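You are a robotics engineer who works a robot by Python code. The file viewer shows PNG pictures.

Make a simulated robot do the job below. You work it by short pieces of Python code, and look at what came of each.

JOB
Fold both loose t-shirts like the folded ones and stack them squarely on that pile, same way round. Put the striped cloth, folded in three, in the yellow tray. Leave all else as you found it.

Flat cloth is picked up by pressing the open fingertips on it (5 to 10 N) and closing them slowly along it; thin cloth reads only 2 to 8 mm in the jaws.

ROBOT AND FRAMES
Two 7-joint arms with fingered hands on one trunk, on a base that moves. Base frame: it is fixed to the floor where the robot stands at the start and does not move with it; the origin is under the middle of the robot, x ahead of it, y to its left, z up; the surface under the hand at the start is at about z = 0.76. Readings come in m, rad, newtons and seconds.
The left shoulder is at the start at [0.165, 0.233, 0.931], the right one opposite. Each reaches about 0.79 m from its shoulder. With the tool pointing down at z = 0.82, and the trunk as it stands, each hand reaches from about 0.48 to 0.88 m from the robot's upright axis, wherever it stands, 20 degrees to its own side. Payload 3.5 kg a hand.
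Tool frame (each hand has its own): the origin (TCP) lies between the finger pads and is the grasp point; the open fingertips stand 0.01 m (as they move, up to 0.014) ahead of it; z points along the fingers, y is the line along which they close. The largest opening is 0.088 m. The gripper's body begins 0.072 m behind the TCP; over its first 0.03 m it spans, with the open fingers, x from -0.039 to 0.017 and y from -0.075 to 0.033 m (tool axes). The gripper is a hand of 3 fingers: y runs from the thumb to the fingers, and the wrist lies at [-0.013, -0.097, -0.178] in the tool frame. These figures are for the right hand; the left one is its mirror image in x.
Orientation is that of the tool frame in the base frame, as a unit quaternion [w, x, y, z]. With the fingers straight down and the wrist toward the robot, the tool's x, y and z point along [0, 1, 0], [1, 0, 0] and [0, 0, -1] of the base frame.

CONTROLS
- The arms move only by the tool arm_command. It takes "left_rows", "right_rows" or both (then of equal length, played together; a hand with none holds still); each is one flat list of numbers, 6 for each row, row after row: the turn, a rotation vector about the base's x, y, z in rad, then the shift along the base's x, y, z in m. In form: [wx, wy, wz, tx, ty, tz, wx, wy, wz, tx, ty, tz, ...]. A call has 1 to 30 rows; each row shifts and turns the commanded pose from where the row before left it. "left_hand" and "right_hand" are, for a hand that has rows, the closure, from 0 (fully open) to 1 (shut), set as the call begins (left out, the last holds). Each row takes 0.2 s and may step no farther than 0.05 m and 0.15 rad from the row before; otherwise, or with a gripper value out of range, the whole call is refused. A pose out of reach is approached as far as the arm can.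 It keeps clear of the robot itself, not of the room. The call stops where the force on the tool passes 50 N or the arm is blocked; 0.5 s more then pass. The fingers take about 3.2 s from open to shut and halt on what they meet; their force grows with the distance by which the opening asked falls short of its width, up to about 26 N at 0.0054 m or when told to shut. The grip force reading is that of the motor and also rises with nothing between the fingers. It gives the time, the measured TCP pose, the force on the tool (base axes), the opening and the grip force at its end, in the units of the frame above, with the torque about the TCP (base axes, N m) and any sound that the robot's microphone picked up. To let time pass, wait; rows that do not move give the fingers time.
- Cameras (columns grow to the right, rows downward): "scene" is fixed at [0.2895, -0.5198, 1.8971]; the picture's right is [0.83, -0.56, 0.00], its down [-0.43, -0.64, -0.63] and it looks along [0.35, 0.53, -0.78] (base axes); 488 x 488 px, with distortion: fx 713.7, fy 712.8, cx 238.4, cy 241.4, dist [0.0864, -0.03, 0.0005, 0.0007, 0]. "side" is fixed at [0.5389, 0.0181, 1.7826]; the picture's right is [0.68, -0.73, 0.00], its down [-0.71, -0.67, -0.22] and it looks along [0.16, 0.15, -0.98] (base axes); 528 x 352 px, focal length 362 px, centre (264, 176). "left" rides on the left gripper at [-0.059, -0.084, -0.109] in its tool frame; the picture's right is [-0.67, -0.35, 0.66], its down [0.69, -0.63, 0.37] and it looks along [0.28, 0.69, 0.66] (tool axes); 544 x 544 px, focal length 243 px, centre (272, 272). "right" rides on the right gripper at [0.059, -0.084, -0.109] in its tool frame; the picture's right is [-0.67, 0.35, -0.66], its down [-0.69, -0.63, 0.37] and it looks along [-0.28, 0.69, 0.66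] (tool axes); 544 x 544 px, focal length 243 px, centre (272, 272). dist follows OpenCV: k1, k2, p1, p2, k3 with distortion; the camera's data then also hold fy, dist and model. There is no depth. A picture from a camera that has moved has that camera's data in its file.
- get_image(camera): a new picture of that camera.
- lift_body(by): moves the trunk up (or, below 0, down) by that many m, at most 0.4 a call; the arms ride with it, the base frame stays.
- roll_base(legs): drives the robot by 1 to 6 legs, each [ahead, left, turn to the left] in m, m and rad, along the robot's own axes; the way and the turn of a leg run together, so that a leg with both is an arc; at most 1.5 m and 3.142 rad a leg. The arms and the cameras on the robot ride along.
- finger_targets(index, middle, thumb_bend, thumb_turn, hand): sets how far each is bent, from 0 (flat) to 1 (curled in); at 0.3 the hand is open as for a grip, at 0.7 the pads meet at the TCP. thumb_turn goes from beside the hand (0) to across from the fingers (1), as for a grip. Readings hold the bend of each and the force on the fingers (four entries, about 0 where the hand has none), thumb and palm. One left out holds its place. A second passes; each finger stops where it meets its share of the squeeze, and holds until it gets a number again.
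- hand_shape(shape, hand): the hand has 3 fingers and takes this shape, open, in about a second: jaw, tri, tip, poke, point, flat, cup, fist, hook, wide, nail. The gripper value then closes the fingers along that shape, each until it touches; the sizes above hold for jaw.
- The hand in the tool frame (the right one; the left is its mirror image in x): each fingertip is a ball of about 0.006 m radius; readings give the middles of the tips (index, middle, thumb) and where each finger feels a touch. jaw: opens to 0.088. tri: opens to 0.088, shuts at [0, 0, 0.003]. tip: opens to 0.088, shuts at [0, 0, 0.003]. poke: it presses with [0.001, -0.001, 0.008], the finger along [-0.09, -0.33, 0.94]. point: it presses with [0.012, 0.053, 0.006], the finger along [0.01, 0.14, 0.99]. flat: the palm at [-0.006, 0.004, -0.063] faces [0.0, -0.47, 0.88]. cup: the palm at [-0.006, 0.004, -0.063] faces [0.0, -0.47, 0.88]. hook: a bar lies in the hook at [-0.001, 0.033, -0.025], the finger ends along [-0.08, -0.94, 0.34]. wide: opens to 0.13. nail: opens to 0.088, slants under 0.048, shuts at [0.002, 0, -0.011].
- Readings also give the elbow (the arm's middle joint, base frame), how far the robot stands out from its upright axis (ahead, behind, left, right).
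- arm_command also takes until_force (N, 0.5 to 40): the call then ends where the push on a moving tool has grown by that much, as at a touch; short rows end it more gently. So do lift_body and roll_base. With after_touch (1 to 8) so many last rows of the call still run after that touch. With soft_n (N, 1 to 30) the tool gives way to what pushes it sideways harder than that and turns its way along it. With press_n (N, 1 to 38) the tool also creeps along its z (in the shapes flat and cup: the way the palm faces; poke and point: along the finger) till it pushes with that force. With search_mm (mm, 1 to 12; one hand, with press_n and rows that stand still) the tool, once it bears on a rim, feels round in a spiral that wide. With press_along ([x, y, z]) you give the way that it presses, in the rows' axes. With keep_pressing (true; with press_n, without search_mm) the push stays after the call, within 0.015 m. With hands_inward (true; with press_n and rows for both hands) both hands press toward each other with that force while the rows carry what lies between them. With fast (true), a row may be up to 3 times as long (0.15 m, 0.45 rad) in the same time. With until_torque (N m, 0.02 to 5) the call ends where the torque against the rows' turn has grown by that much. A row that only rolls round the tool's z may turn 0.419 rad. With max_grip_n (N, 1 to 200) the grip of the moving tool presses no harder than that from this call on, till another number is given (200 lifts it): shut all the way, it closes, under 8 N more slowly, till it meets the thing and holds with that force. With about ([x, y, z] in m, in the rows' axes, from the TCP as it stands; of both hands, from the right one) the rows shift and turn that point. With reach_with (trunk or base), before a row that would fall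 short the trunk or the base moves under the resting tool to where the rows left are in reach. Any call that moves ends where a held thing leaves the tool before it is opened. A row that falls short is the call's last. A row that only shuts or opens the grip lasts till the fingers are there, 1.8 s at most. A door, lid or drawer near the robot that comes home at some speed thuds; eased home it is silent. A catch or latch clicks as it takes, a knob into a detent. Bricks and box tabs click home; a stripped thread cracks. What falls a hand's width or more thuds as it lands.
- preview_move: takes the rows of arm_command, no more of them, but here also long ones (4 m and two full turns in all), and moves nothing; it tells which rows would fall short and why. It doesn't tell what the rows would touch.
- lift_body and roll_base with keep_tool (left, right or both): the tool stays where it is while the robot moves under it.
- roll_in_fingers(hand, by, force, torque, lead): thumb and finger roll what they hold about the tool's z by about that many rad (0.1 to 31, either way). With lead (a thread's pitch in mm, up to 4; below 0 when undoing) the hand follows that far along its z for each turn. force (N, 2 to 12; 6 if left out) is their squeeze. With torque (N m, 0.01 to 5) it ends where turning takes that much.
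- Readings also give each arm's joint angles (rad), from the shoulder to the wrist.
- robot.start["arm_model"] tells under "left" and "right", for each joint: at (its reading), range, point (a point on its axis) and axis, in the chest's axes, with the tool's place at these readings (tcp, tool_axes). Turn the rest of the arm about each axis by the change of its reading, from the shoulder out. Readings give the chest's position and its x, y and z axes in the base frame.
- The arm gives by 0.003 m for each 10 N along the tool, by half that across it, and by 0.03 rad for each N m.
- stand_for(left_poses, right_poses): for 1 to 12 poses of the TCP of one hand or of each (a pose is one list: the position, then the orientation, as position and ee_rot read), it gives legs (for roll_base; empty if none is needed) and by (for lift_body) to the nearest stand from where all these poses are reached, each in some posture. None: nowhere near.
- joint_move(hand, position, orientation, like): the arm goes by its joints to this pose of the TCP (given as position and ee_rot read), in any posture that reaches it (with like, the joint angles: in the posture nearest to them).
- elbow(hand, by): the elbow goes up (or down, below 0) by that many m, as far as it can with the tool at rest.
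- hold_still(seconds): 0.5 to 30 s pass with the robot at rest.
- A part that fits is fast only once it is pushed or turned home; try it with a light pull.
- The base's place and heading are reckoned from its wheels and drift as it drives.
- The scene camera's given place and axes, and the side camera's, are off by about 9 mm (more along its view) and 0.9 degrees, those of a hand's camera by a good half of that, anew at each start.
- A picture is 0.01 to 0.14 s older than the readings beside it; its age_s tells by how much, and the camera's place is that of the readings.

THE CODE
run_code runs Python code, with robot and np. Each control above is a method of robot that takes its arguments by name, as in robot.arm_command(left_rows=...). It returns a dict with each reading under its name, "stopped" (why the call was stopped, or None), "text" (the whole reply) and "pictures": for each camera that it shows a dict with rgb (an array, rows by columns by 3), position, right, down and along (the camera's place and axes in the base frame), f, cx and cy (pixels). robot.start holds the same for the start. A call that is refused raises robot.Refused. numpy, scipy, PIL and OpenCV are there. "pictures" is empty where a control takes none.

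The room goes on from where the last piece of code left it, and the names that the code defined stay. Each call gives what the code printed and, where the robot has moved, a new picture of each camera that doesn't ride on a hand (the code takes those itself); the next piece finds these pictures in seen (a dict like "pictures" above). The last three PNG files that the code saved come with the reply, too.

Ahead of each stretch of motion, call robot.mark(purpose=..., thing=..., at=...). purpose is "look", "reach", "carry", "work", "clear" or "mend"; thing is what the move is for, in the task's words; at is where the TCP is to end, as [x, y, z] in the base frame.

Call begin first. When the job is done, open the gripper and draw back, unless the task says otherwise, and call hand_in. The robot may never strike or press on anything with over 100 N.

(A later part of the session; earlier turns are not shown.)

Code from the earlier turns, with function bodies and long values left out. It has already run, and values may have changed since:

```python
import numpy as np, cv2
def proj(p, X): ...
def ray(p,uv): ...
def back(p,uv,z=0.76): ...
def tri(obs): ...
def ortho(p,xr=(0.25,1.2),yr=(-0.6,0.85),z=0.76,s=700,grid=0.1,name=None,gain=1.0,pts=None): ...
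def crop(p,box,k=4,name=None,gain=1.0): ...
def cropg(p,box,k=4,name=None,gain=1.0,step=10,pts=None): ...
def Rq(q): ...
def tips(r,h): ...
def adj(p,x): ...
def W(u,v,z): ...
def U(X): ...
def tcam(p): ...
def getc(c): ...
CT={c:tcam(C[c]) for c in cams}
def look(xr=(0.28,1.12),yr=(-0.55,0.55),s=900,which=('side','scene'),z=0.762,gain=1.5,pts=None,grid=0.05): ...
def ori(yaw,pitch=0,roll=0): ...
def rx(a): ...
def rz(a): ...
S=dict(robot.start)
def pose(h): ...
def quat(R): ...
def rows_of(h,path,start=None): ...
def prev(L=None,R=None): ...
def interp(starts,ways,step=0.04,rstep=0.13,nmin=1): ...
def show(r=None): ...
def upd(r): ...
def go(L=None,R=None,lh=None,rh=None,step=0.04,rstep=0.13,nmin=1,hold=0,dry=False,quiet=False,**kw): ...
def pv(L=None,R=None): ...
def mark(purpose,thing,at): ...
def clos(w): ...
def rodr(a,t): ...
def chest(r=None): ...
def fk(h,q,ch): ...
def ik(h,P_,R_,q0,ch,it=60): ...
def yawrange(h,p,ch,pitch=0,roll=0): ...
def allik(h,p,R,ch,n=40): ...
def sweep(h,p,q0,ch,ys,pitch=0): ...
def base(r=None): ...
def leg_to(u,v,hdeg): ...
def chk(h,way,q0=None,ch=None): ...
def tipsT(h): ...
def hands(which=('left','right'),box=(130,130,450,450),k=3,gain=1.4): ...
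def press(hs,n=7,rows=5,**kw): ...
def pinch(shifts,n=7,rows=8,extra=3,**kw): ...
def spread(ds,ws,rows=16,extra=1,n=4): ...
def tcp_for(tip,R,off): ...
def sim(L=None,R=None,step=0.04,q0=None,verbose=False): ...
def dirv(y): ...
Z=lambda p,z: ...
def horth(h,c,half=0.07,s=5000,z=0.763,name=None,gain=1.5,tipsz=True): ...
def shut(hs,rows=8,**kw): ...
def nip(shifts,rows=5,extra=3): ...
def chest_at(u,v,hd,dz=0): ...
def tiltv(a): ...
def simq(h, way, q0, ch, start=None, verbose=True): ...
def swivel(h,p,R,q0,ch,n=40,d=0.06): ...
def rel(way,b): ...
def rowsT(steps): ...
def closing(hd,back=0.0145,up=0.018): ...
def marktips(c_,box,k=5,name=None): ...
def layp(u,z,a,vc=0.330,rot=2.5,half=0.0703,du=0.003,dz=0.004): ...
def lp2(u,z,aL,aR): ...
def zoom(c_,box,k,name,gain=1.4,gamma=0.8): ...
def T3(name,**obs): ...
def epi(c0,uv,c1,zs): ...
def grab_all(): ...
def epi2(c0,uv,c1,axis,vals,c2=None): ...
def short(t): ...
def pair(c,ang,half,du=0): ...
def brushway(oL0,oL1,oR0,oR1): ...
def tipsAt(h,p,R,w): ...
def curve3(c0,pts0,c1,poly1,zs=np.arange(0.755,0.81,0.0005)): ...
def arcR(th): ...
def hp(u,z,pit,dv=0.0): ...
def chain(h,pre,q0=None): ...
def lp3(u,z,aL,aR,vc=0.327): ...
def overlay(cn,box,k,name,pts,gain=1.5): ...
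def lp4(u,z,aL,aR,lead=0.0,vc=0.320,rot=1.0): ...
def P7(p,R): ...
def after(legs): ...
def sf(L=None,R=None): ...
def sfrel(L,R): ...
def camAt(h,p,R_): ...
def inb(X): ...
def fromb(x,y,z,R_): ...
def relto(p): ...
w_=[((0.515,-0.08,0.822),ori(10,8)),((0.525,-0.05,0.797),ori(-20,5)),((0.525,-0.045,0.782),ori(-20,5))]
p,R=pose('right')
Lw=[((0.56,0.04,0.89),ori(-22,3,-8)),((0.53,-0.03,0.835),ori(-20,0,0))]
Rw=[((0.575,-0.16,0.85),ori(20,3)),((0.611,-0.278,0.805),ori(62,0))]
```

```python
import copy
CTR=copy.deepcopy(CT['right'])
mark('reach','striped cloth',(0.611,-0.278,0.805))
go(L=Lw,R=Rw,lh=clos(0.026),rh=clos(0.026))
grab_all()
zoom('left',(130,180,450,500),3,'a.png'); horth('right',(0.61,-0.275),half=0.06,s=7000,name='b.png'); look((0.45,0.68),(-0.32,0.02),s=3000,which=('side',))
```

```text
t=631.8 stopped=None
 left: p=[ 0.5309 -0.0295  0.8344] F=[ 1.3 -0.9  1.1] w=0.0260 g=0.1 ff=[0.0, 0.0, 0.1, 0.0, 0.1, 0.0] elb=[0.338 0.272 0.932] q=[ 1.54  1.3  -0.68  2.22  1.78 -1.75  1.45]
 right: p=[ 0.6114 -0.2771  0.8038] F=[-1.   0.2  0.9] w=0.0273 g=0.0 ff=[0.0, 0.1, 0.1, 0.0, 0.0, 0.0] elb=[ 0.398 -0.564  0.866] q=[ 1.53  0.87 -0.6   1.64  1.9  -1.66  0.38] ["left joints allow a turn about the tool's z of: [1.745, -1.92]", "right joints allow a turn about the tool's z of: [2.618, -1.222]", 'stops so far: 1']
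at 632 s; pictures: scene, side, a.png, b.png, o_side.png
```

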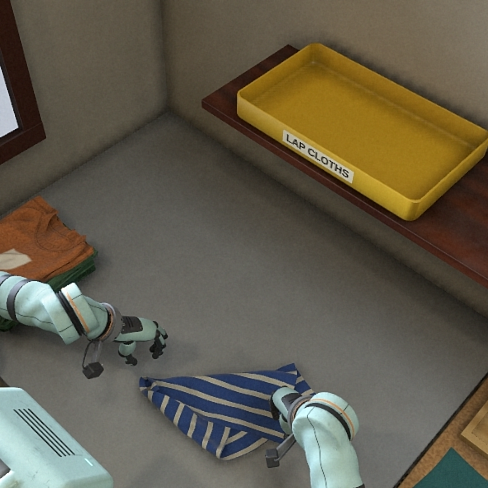

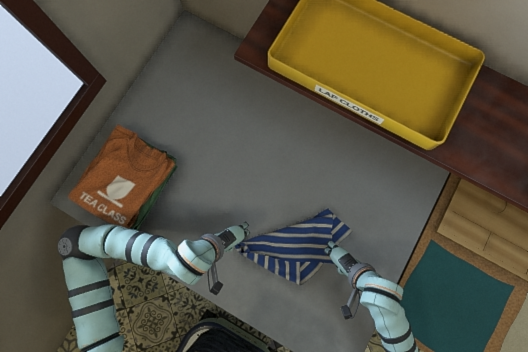

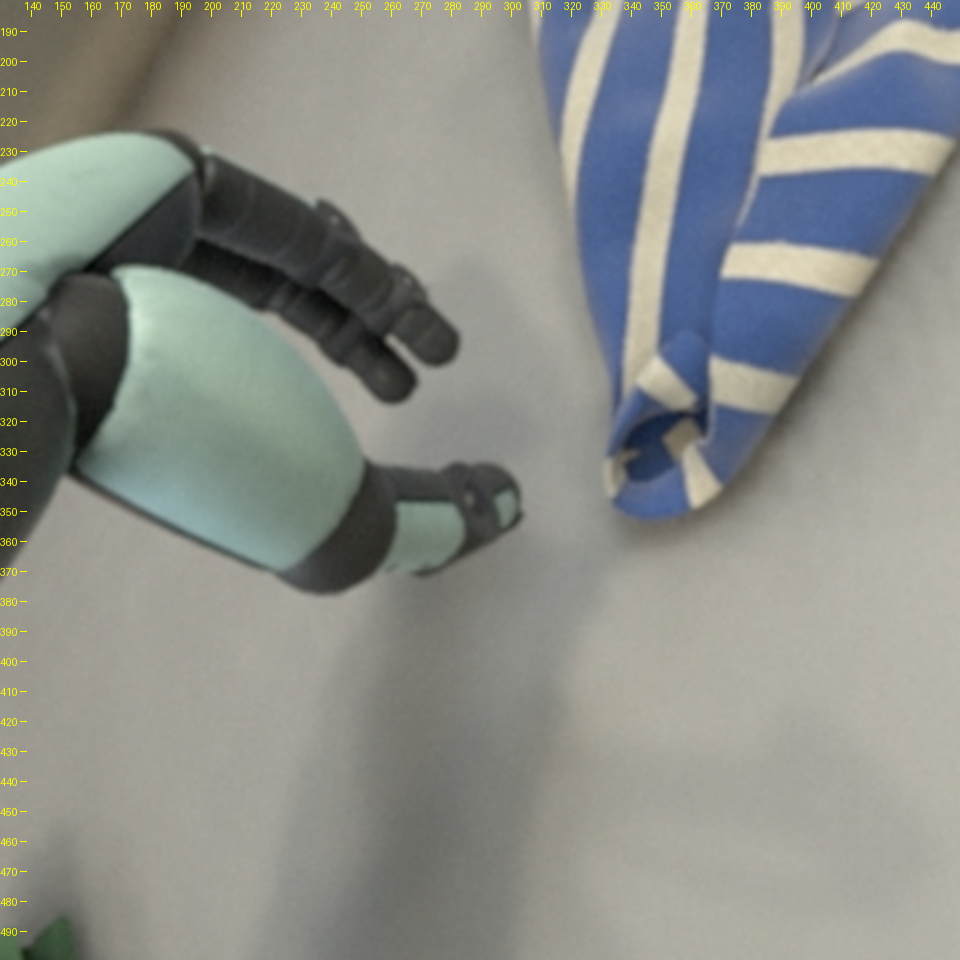

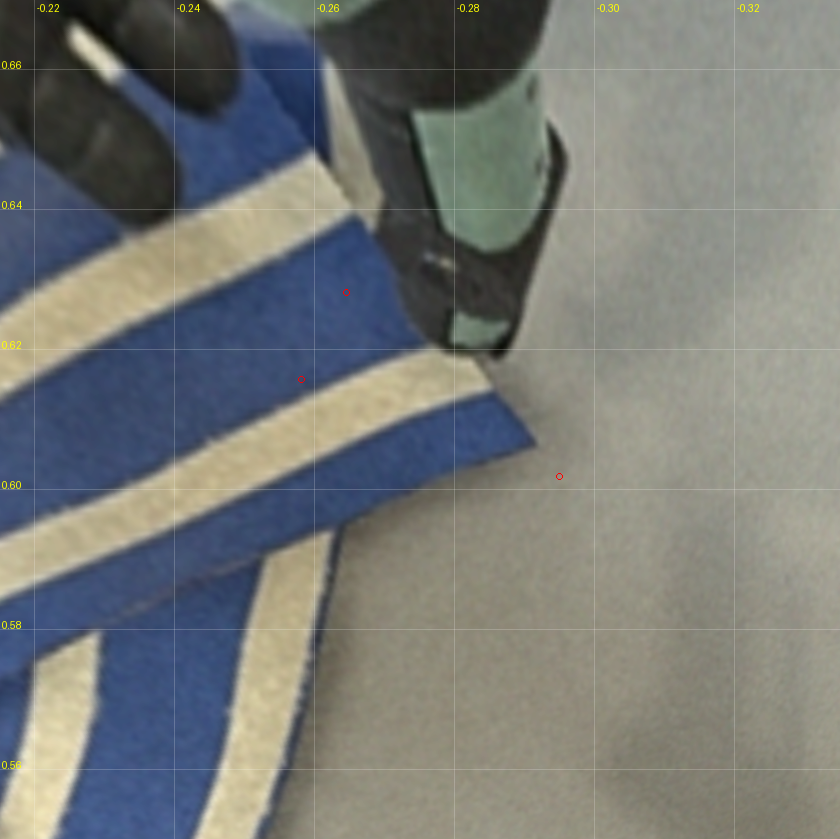

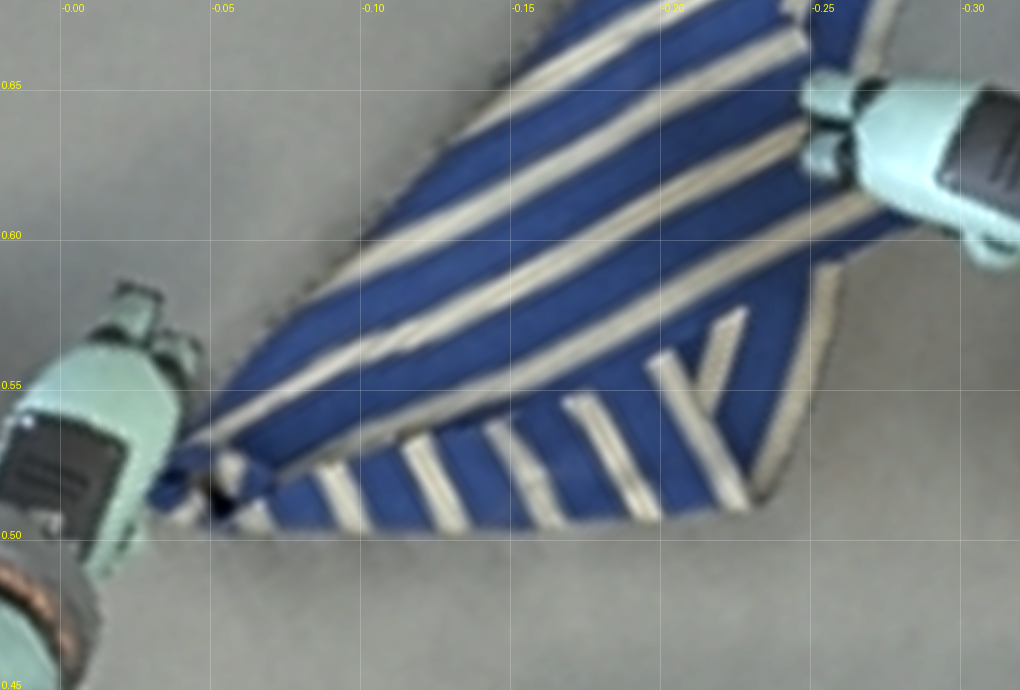

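```python
zoom('left',(310,170,450,360),6,'a.png',gain=1.5)
CT['rold']=CTR
zoom('rold',(175,290,325,400),7,'b.png',gain=1.5)
zoom('scene',(130,360,250,470),8,'c.png',gain=1.6)
```

```text
at 632 s; pictures: a.png, b.png, c.png
```

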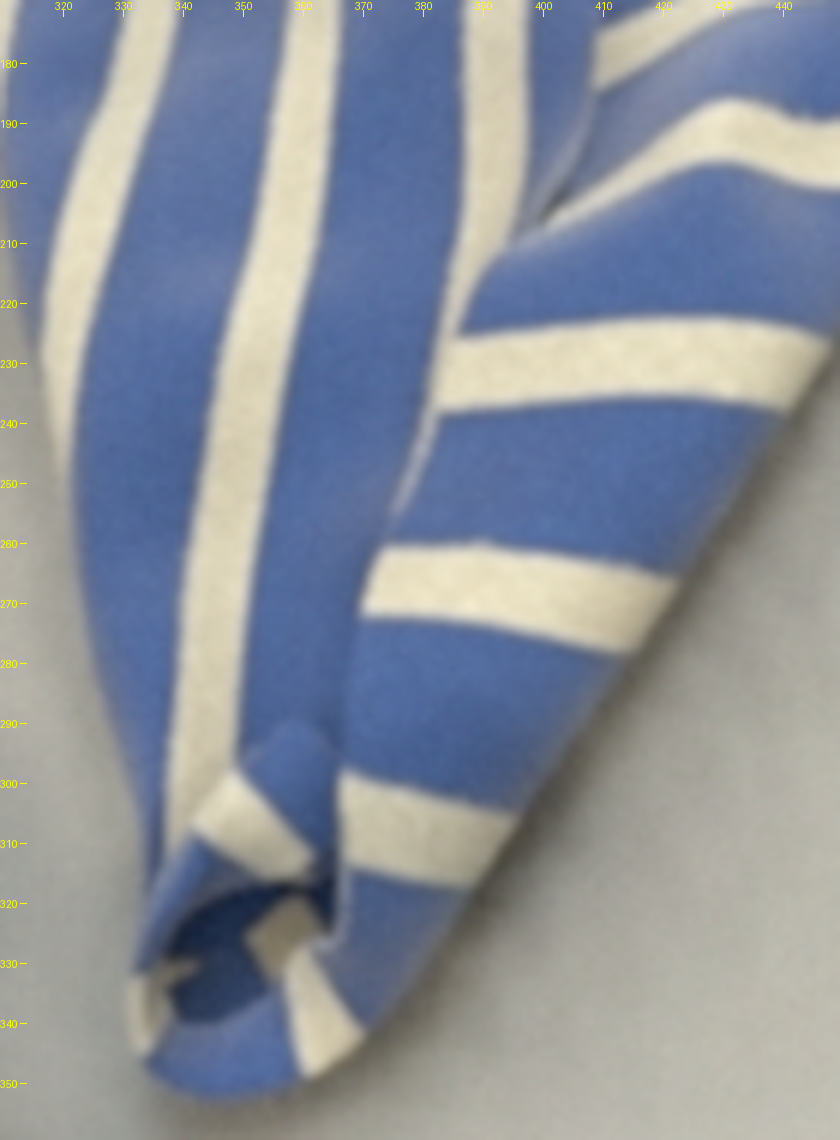

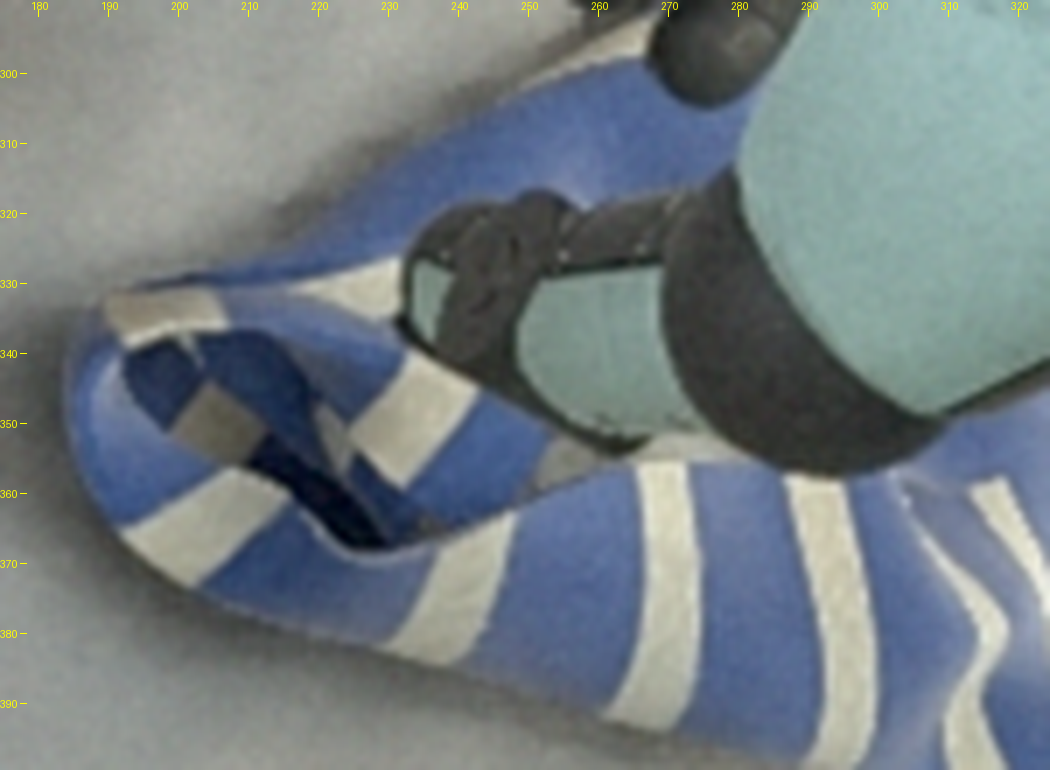

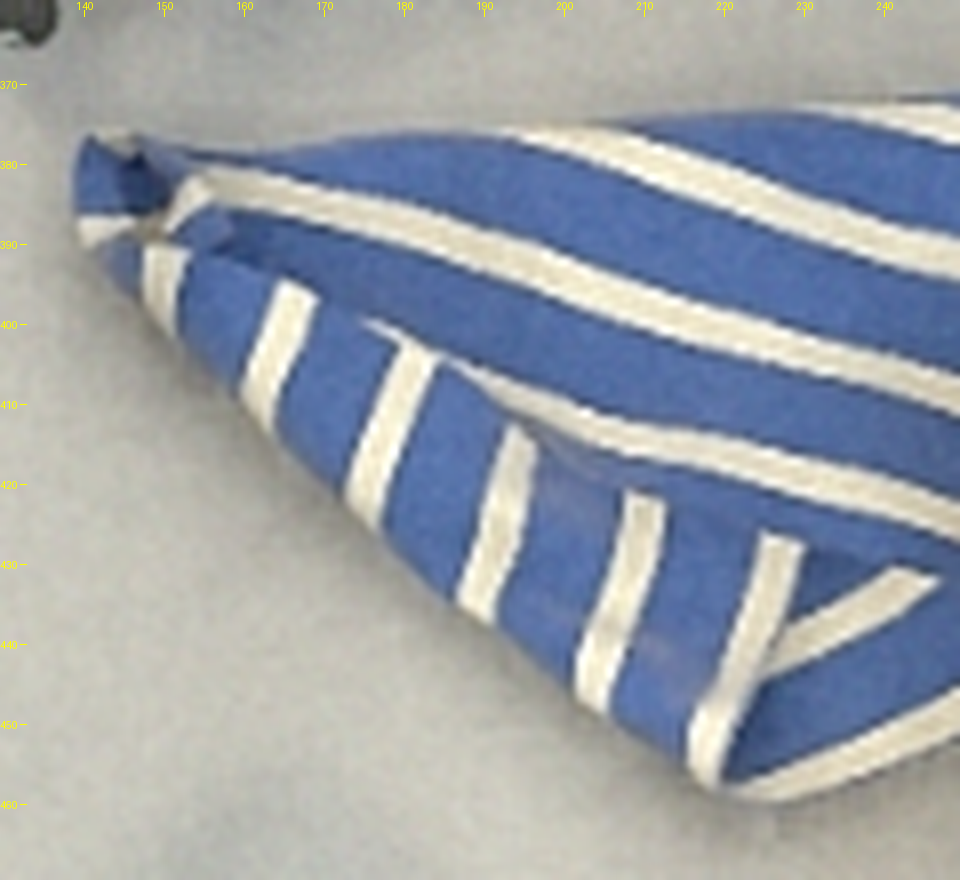

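```python
import numpy.linalg as la
def ray(c,uv):
    a=back(CT[c],uv,0.70); b=back(CT[c],uv,0.90)
    return np.array(a),np.array(b)
try:
    print(ray('left',(359,290)))
except Exception as e: print('E',e)
T3('Atip',left=(359,290),scene=(158.5,387.5))
T3('stripeAD',left=(345,303),scene=(154,383),rold=(237,342))
T3('stripe in',left=(358,315),rold=(228,355))
T3('ring2',left=(334,338),rold=(198,334),scene=(143,376.5))
T3('ring3',left=(360,328),rold=(211,358),scene=(145,386.5))
T3('ring4',left=(367,305),rold=(243,365),scene=(150.5,390.5))
T3('AD5',left=(371,266),rold=(269,356),scene=(167,396))
```

```text
E unhashable type: 'dict'
Traceback (most recent call last):
  File "code268", line 8, in <module>
    T3('Atip',left=(359,290),scene=(158.5,387.5))
    ~~^^^^^^^^^^^^^^^^^^^^^^^^^^^^^^^^^^^^^^^^^^^
  File "code107", line 2, in T3
    X,res=tri([(CT[k],np.array(v,float)) for k,v in obs.items()]); print(name,np.round(X,4),np.round(res,4)); return X
          ~~~^^^^^^^^^^^^^^^^^^^^^^^^^^^^^^^^^^^^^^^^^^^^^^^^^^^^
  File "code2", line 28, in tri
    d=ray(p,uv); M=np.eye(3)-np.outer(d,d); A+=M; b+=M@p['position']
  File "code268", line 3, in ray
    a=back(CT[c],uv,0.70); b=back(CT[c],uv,0.90)
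           ~~^^^
TypeError: unhashable type: 'dict'
at 632 s; pictures: none, as the robot has not moved
```

```python
import cv2
print({k:(v if k!='rgb' else None) for k,v in CT['scene'].items()})
def ray(p,uv):
    uv=np.asarray(uv,float)
    fx=p['f']; fy=p.get('fy',fx) or fx
    K=np.array([[fx,0,p['cx']],[0,fy,p['cy']],[0,0,1.]])
    d=p.get('dist',None)
    if d is not None and np.any(np.array(d)!=0):
        xy=cv2.undistortPoints(uv.reshape(1,1,2),K,np.array(d,float)).ravel()
    else: xy=np.array([(uv[0]-p['cx'])/fx,(uv[1]-p['cy'])/fy])
    v=xy[0]*np.array(p['right'])+xy[1]*np.array(p['down'])+np.array(p['along'])
    return v/np.linalg.norm(v)
X=np.array([0.5,-0.1,0.78])
for c in ['scene','side','left','right']:
    uv=np.ravel(proj(CT[c],X)); print(c,uv,back(CT[c],uv,0.78))
T3('Atip',left=(359,290),scene=(158.5,387.5))
T3('stripeAD',left=(345,303),scene=(154,383),rold=(237,342))
T3('stripe in',left=(358,315),rold=(228,355))
T3('ring2',left=(334,338),rold=(198,334),scene=(143,376.5))
T3('ring3',left=(360,328),rold=(211,358),scene=(145,386.5))
T3('ring4',left=(367,305),rold=(243,365),scene=(150.5,390.5))
T3('AD5',left=(371,266),rold=(269,356),scene=(167,396))
```

```text
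{'position': array([ 0.1626, -0.5682,  1.8992]), 'right': array([ 0.684 , -0.7293,  0.019 ]), 'down': array([-0.5495, -0.5322, -0.6439]), 'along': array([ 0.4797,  0.43  , -0.7648]), 'f': 713.7, 'cx': 238.4, 'cy': 241.4, 'fy': 712.8, 'dist': array([ 0.0864, -0.03  ,  0.0005,  0.0007,  0.    ]), 'model': 'radial', 'age_s': 0.038, 'rgb': None}
scene [160.7277 409.6867] [ 0.5    -0.0999  0.78  ]
side [254.3703 263.2769] [ 0.5  -0.1   0.78]
left [420.5714 271.5851] [ 0.5  -0.1   0.78]
right [121.2931  49.0961] [ 0.5  -0.1   0.78]
Atip [ 0.5222 -0.0713  0.7915] [0.0003 0.0003]
stripeAD [ 0.5255 -0.0585  0.79  ] [0.0016 0.0024 0.0013]
stripe in [ 0.5187 -0.0567  0.7829] [0.0003 0.0003]
ring2 [ 0.5235 -0.0327  0.7832] [0.0018 0.0023 0.0029]
ring3 [ 0.5138 -0.048   0.7784] [0.002  0.0018 0.0024]
ring4 [ 0.5116 -0.0649  0.7905] [0.0012 0.0013 0.0024]
AD5 [ 0.5254 -0.0907  0.7865] [0.0016 0.001  0.0026]
at 632 s; pictures: none, as the robot has not moved
```

```python
RL=ori(-24,0,0); RR=ori(68,0,0)
th=np.array([0.5185,-0.049,0]); pL=Z(th+0.0175*dirv(-24),0.787); pR=np.array([0.6106,-0.2816,0.771])
print(tipsAt('left',pL,RL,0.023)); print(tipsAt('right',pR,RR,0.026))
sim([(Z(pL,0.806),RL),(pL,RL)],[(Z(pR,0.778),RR),(pR,RR)])
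up=[(Z(pL,0.806),RL),(pL,RL),((0.56,-0.05,0.93),ori(-28,5)),((0.62,-0.05,1.08),ori(-35,15))]
ur=[(Z(pR,0.778),RR),(pR,RR),((0.605,-0.285,0.93),ori(55,5)),((0.62,-0.30,1.08),ori(42,15))]
sim(up,ur)
```

```text
[[ 0.5489 -0.068   0.784 ]
 [ 0.5546 -0.0552  0.784 ]
 [ 0.518  -0.0488  0.784 ]]
[[ 0.6133 -0.2616  0.768 ]
 [ 0.6262 -0.2669  0.768 ]
 [ 0.6033 -0.2997  0.768 ]]
 left: maxerr 0.000 elbow zmin 0.892 v[0.25,0.25] end [0.35 0.25 0.89] wrist zmin 0.96 zmax 0.98 umax 0.45 vmax -0.01 qend [ 1.44  1.18 -0.73  2.19  1.6  -1.69  1.38] q4[2.19,2.19]
 right: maxerr 0.000 elbow zmin 0.843 v[-0.56,-0.56] end [ 0.39 -0.56  0.84] wrist zmin 0.95 zmax 0.96 umax 0.59 vmax -0.38 qend [ 1.46  0.83 -0.59  1.59  1.91 -1.64  0.19] q4[1.59,1.59]
2 rows: every row is in reach
 left: maxerr 0.000 elbow zmin 0.892 v[0.19,0.26] end [0.39 0.19 1.01] wrist zmin 0.96 zmax 1.23 umax 0.51 vmax 0.04 qend [ 2.03  1.05 -0.54  1.49  2.   -1.87  0.88] q4[1.49,2.20]
 right: maxerr 0.000 elbow zmin 0.843 v[-0.57,-0.55] end [ 0.4  -0.55  1.02] wrist zmin 0.95 zmax 1.23 umax 0.59 vmax -0.38 qend [ 2.06  0.99 -0.57  1.43  2.03 -1.81  0.77] q4[1.43,1.66]
12 rows: every row is in reach
at 632 s; pictures: scene, side
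```

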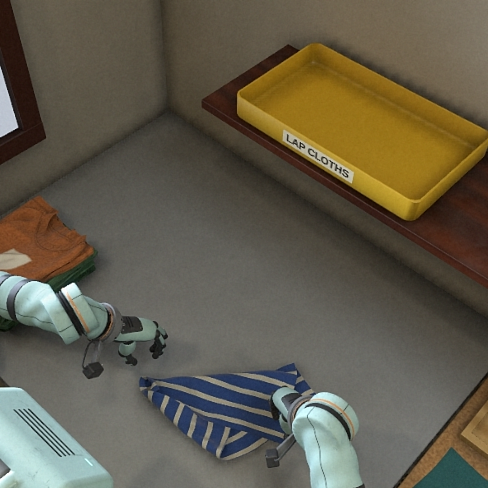

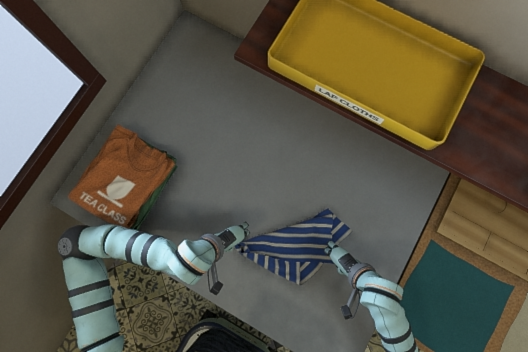

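```python
mark('reach','striped cloth',tuple(pL))
upd(robot.elbow(hand='left',by=0.045))
go(L=[(Z(pL,0.806),RL)],R=[(Z(pR,0.779),RR)],lh=clos(0.023),step=0.02)
grab_all()
zoom('left',(230,230,400,400),6,'a.png',gain=1.5); horth('right',(0.61,-0.28),half=0.05,s=8000,name='b.png'); horth('left',(0.53,-0.058),half=0.05,s=8000,z=0.785,name='c.png')
```

```text
t=633.7 stopped=None
 left: p=[ 0.5347 -0.0559  0.8065] F=[-0.1  0.2  0.3] w=0.0211 g=0.1 ff=[0.0, 0.1, 0.0, 0.0, 0.0, 0.0] elb=[0.346 0.263 0.956] q=[ 1.7   1.31 -0.99  2.21  1.64 -1.51  1.38]
 right: p=[ 0.6104 -0.2815  0.7791] F=[ 0.5 -0.2 -1. ] w=0.0273 g=0.0 ff=[0.0, 0.0, 0.0, 0.0, 0.0, 0.0] elb=[ 0.393 -0.564  0.85 ] q=[ 1.47  0.85 -0.58  1.61  1.93 -1.64  0.21] ["left joints allow a turn about the tool's z of: [1.92, -1.92]", "right joints allow a turn about the tool's z of: [2.793, -1.222]", 'stops so far: 1']
at 634 s; pictures: scene, side, a.png, b.png, c.png
```

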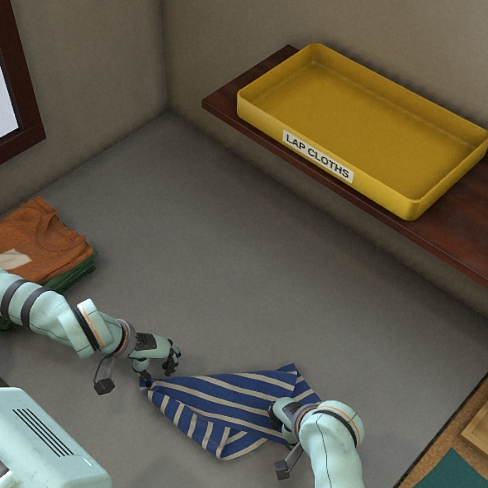

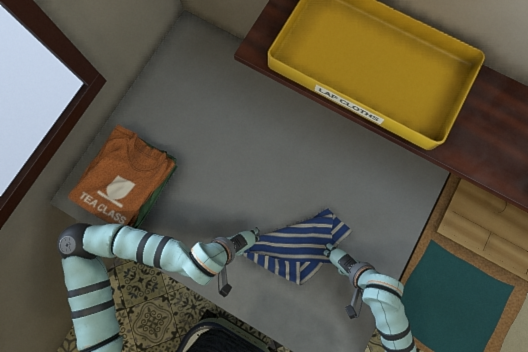

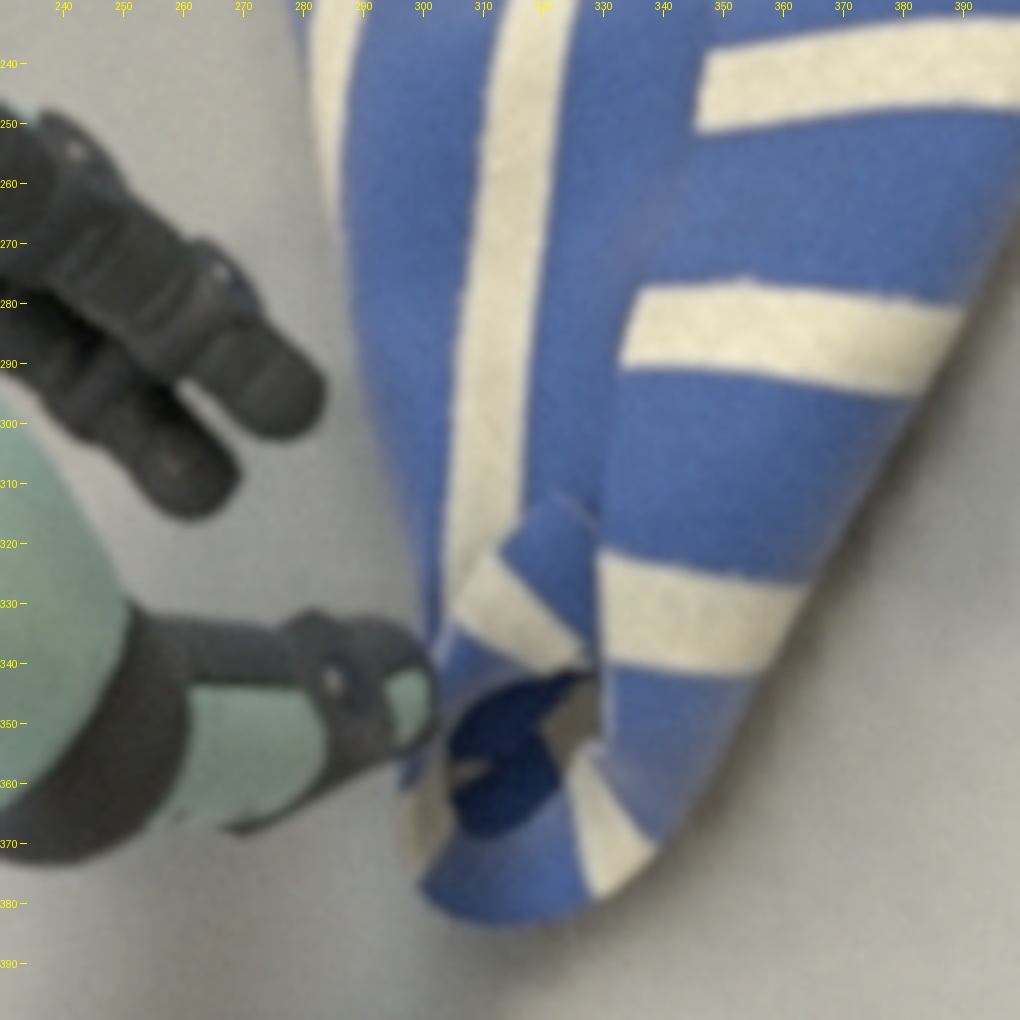

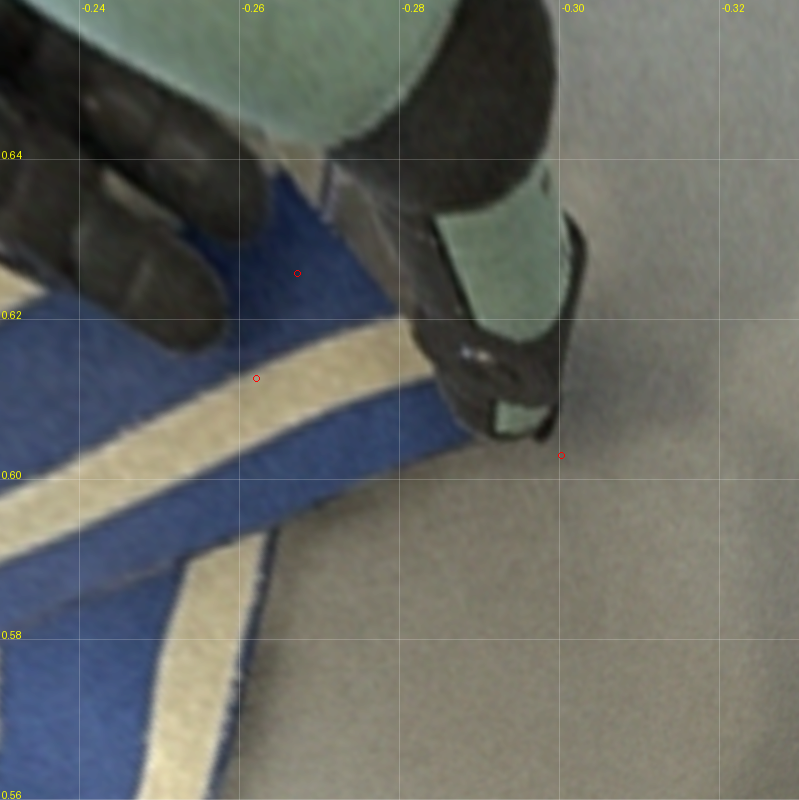

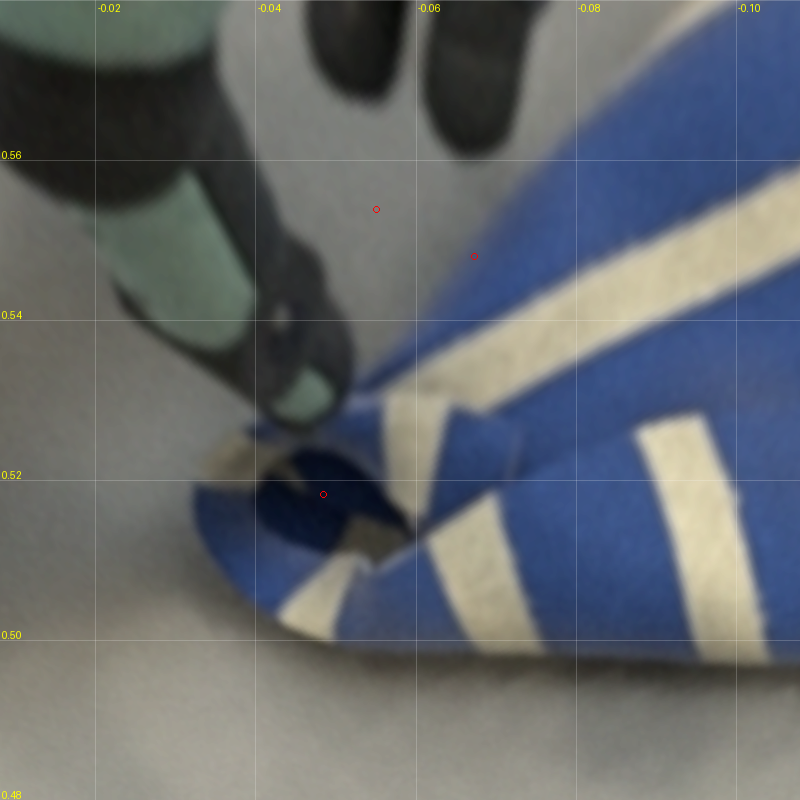

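```python
RL=ori(-38,0,0); th=np.array([0.518,-0.0505,0]); pL=Z(th+0.0165*dirv(-38),0.7865)
go(L=[(Z(pL,0.800),RL),(pL,RL)],step=0.008,quiet=True)
grab_all(); zoom('left',(230,230,400,400),5,'a.png',gain=1.5)
nip({'left':-0.006*dirv(-38)})
show()
grab_all(); zoom('left',(230,230,400,400),5,'b.png',gain=1.5); zoom('scene',(120,340,250,450),7,'c.png',gain=1.6)
```

```text
t=637.0 stopped=None
 left: p=[ 0.5262 -0.0574  0.7858] F=[ 0.5 -0.5  0.8] w=0.0000 g=25.6 ff=[0.1, 0.1, 0.0, 0.1, 0.1, 0.0] elb=[0.336 0.272 0.939] q=[ 1.59  1.33 -0.93  2.2   1.65 -1.34  1.04]
 right: p=[ 0.6109 -0.282   0.7792] F=[ 0.1 -0.  -0.9] w=0.0273 g=0.0 ff=[0.0, 0.0, 0.0, 0.0, 0.1, 0.0] elb=[ 0.393 -0.564  0.85 ] q=[ 1.47  0.85 -0.58  1.61  1.93 -1.65  0.21] ["left joints allow a turn about the tool's z of: [1.745, -2.094]", 'stops so far: 1']
t=637.0 stopped=None
 left: p=[ 0.5262 -0.0574  0.7858] F=[ 0.5 -0.5  0.8] w=0.0000 g=25.6 ff=[0.1, 0.1, 0.0, 0.1, 0.1, 0.0] elb=[0.336 0.272 0.939] q=[ 1.59  1.33 -0.93  2.2   1.65 -1.34  1.04]
 right: p=[ 0.6109 -0.282   0.7792] F=[ 0.1 -0.  -0.9] w=0.0273 g=0.0 ff=[0.0, 0.0, 0.0, 0.0, 0.1, 0.0] elb=[ 0.393 -0.564  0.85 ] q=[ 1.47  0.85 -0.58  1.61  1.93 -1.65  0.21] ["left joints allow a turn about the tool's z of: [1.745, -2.094]", 'stops so far: 1']
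at 637 s; pictures: scene, side, a.png, b.png, c.png
```

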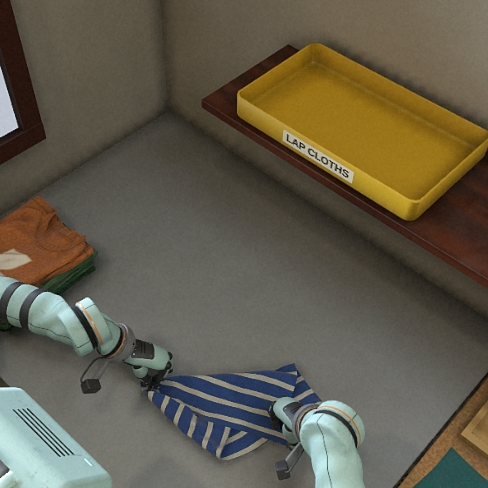

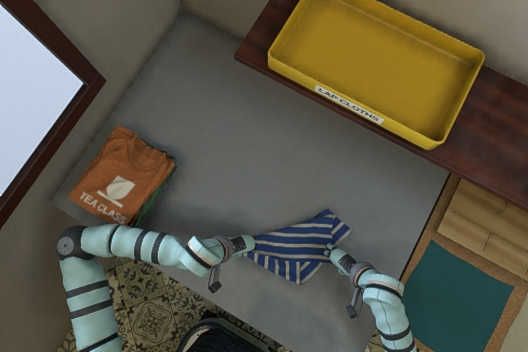

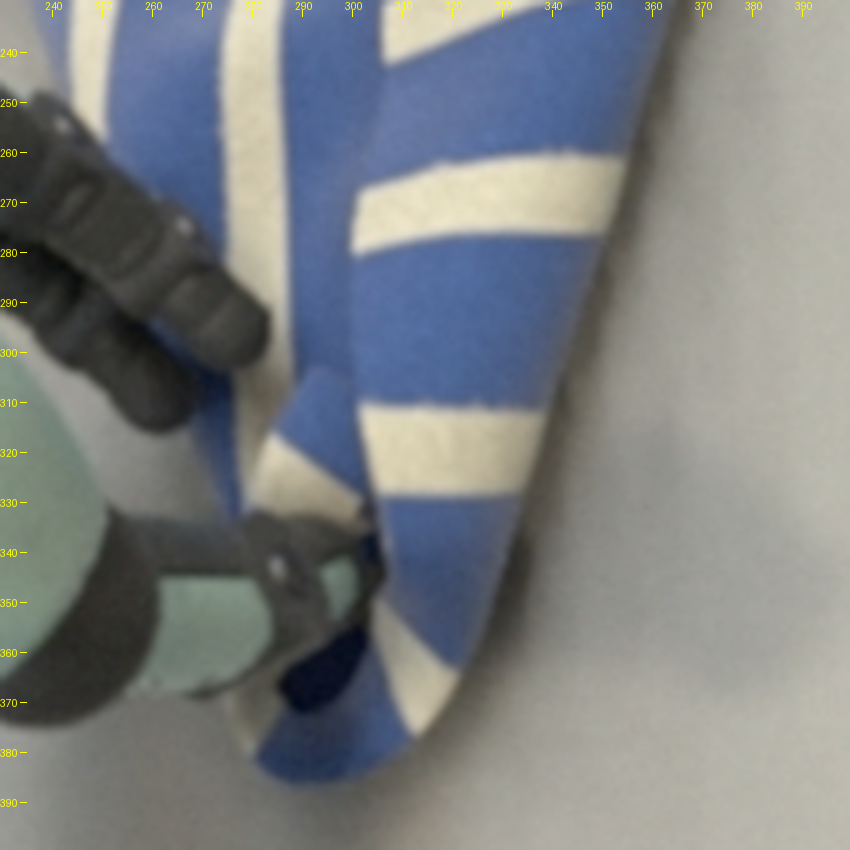

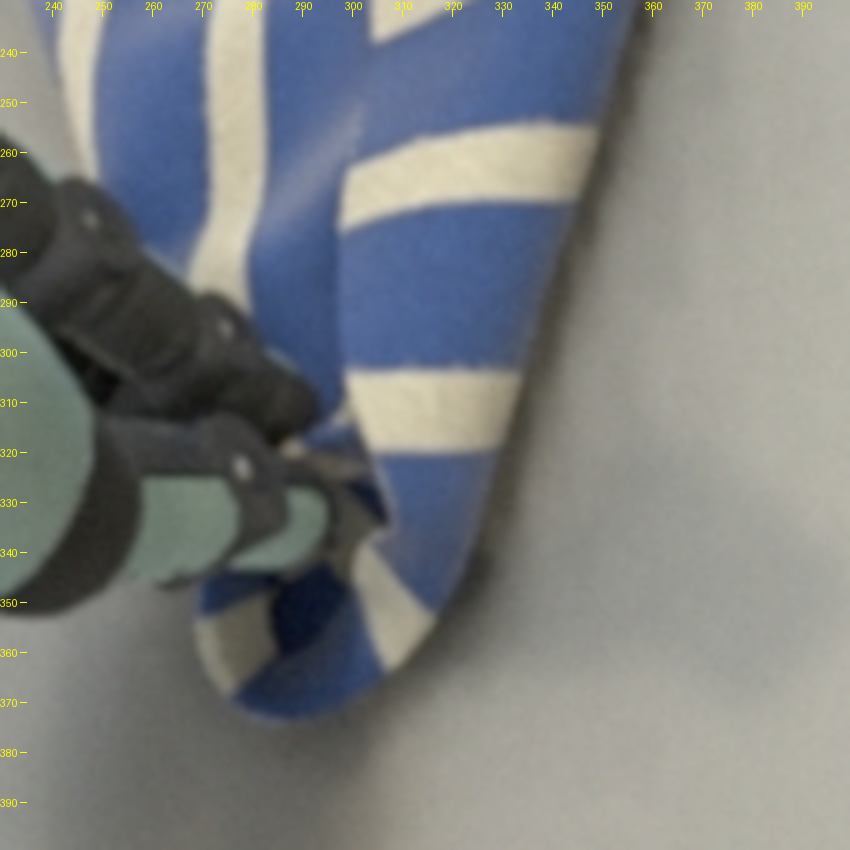

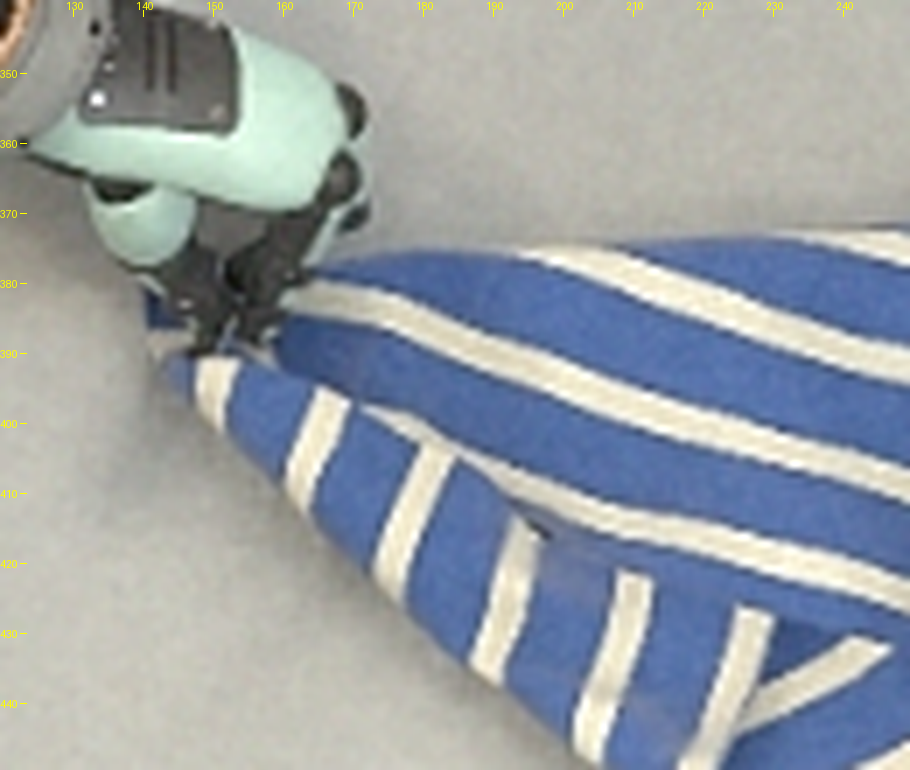

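```python
mark('reach','striped cloth',tuple(pR))
go(R=[(pR,RR)],press_n=6,press_along=[0,0,-1],hold=3,step=0.005)
grab_all(); horth('right',(0.61,-0.28),half=0.05,s=8000,name='a.png')
pinch({'right':0.008*dirv(68)},n=6)
grab_all(); zoom('right',(170,230,340,400),5,'b.png',gain=1.5)
```

```text
t=638.6 stopped=None
 left: p=[ 0.5262 -0.0573  0.7856] F=[-0.5 -0.1  1. ] w=0.0000 g=26.2 ff=[0.0, 0.0, 0.0, 0.1, 0.0, 0.0] elb=[0.336 0.272 0.939] q=[ 1.59  1.33 -0.93  2.2   1.65 -1.34  1.03]
 right: p=[ 0.6104 -0.281   0.7715] F=[ 0.8 -1.1  6.9] w=0.0268 g=0.3 ff=[0.0, 0.0, 0.0, 0.0, 0.0, 0.0] elb=[ 0.391 -0.565  0.845] q=[ 1.45  0.84 -0.58  1.61  1.91 -1.62  0.2 ] ["right joints allow a turn about the tool's z of: [2.793, -1.222]", 'stops so far: 1']
t=641.5 stopped=None
 left: p=[ 0.5258 -0.0575  0.7866] F=[-0.3  0.7  0.6] w=0.0000 g=26.0 ff=[0.1, 0.0, 0.1, 0.0, 0.0, 0.1] elb=[0.336 0.272 0.94 ] q=[ 1.59  1.33 -0.93  2.2   1.66 -1.34  1.04]
 right: p=[ 0.6131 -0.2734  0.7707] F=[-0.5 -0.6  3.4] w=0.0000 g=26.4 ff=[0.1, 0.0, 0.0, 0.0, 0.0, 0.0] elb=[ 0.395 -0.557  0.845] q=[ 1.47  0.82 -0.6   1.59  1.9  -1.62  0.2 ] ["right joints allow a turn about the tool's z of: [2.793, -1.222]", 'stops so far: 1']
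at 642 s; pictures: scene, side, a.png, b.png
```

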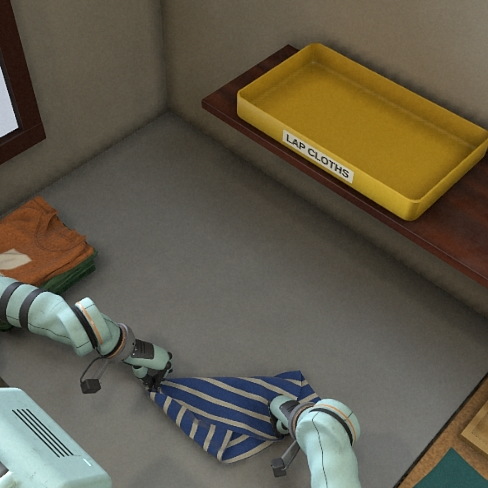

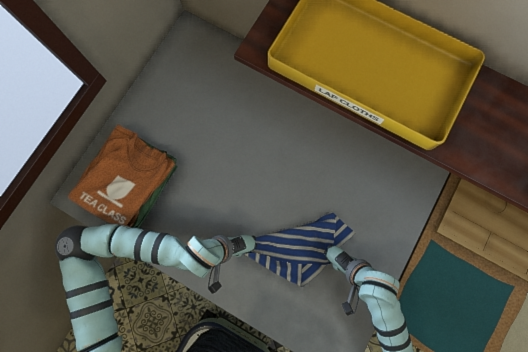

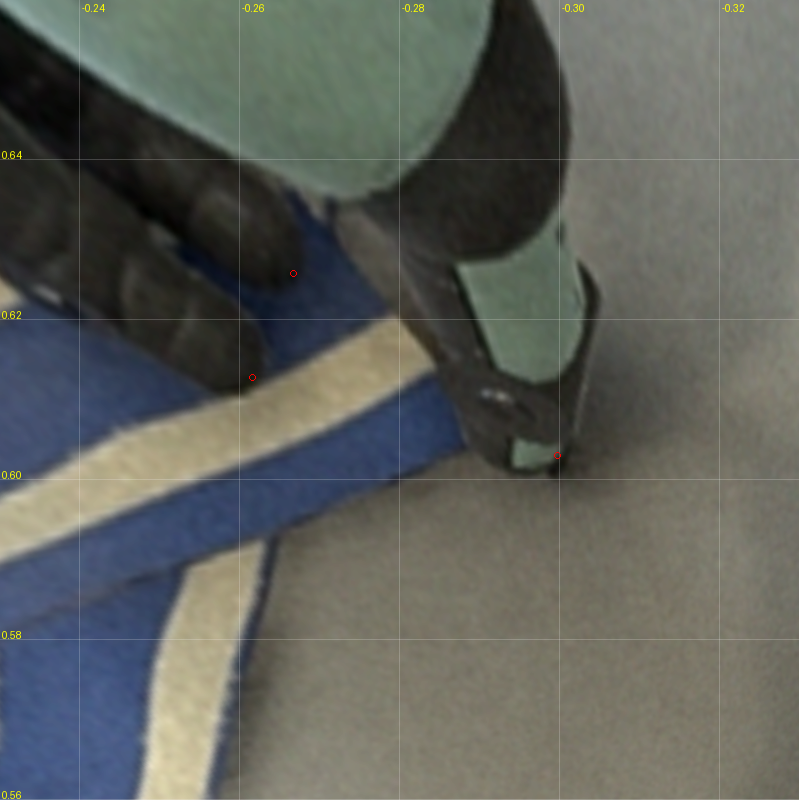

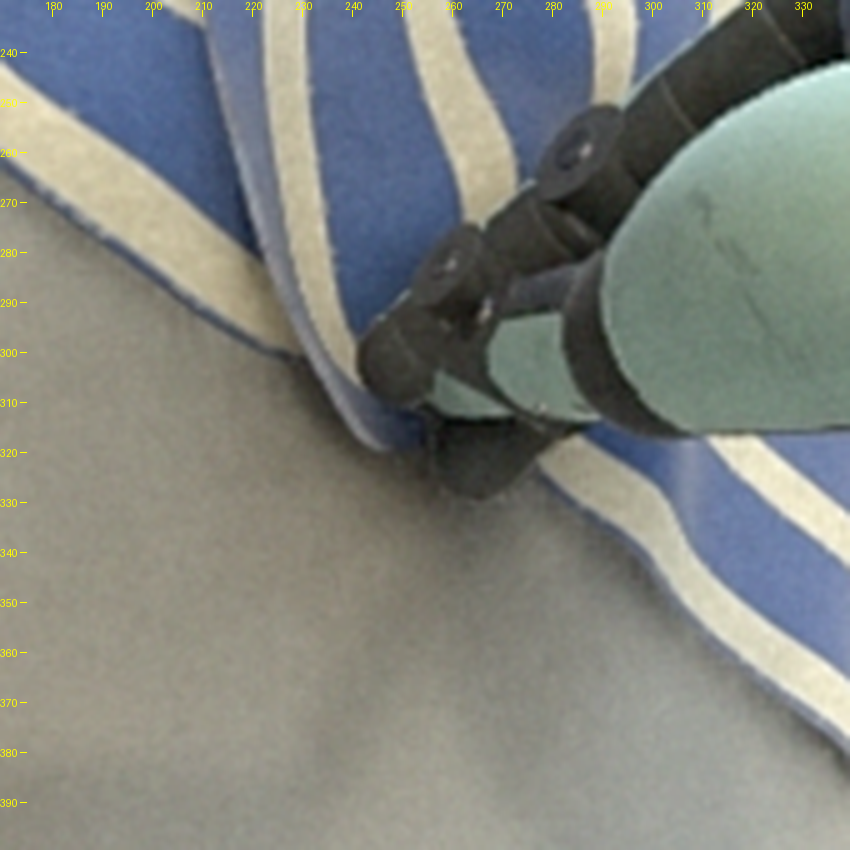

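```python
for h in ['left','right']:
    p,R=pose(h); print(h, np.round((np.array(tipsT(h))-p)@R,4))
print([k for k in S.keys()])
print({k:S[k] for k in S if 'right' in k and ('bend' in k or 'touch' in k or 'finger' in k)})
zoom('scene',(240,370,340,470),9,'c.png',gain=1.6); zoom('left',(300,0,544,200),4,'d.png')
```

```text
left [[-0.006   0.002   0.004 ]
 [ 0.0098  0.0002  0.0031]
 [ 0.0002 -0.009   0.0041]]
right [[ 0.0056 -0.0018  0.0027]
 [-0.0102 -0.0028  0.002 ]
 [-0.0007  0.0035  0.0015]]
['stopped', 'text', 'time', 'left_position', 'left_ee_rot', 'left_force', 'left_ft_torque', 'left_width', 'left_grip_force', 'left_shape', 'left_bend', 'left_finger forces', 'left_fingertips', 'left_joint angles', 'left_elbow', 'right_position', 'right_ee_rot', 'right_force', 'right_ft_torque', 'right_width', 'right_grip_force', 'right_shape', 'right_bend', 'right_finger forces', 'right_fingertips', 'right_joint angles', 'right_elbow', 'trunk travel left (down, up)', 'robot x, y, heading', 'stands out', 'chest position', 'chest axes', 'pictures', 'arm_model', "left joints allow a turn about the tool's z of", "right joints allow a turn about the tool's z of", 'left_mean force', 'right_mean force', 'the left forearm leant on something, up to 28 N', 'stops so far', 'stopped in row 7 (left hand)', 'left_touch', 'right_touch', 'stopped in row 4 (right hand)']
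{'right_bend': [0.71, 0.73, 0.7, 1.0], 'right_finger forces': [0.1, 0.0, 0.0, 0.0, 0.0, 0.0], 'right_fingertips': [[0.0056, -0.0018, 0.0027], [-0.0102, -0.0028, 0.002], [-0.0007, 0.0035, 0.0015]], 'right_touch': [None, None, [0.0032, -0.0216, 0.0101]]}
at 642 s; pictures: c.png, d.png
```

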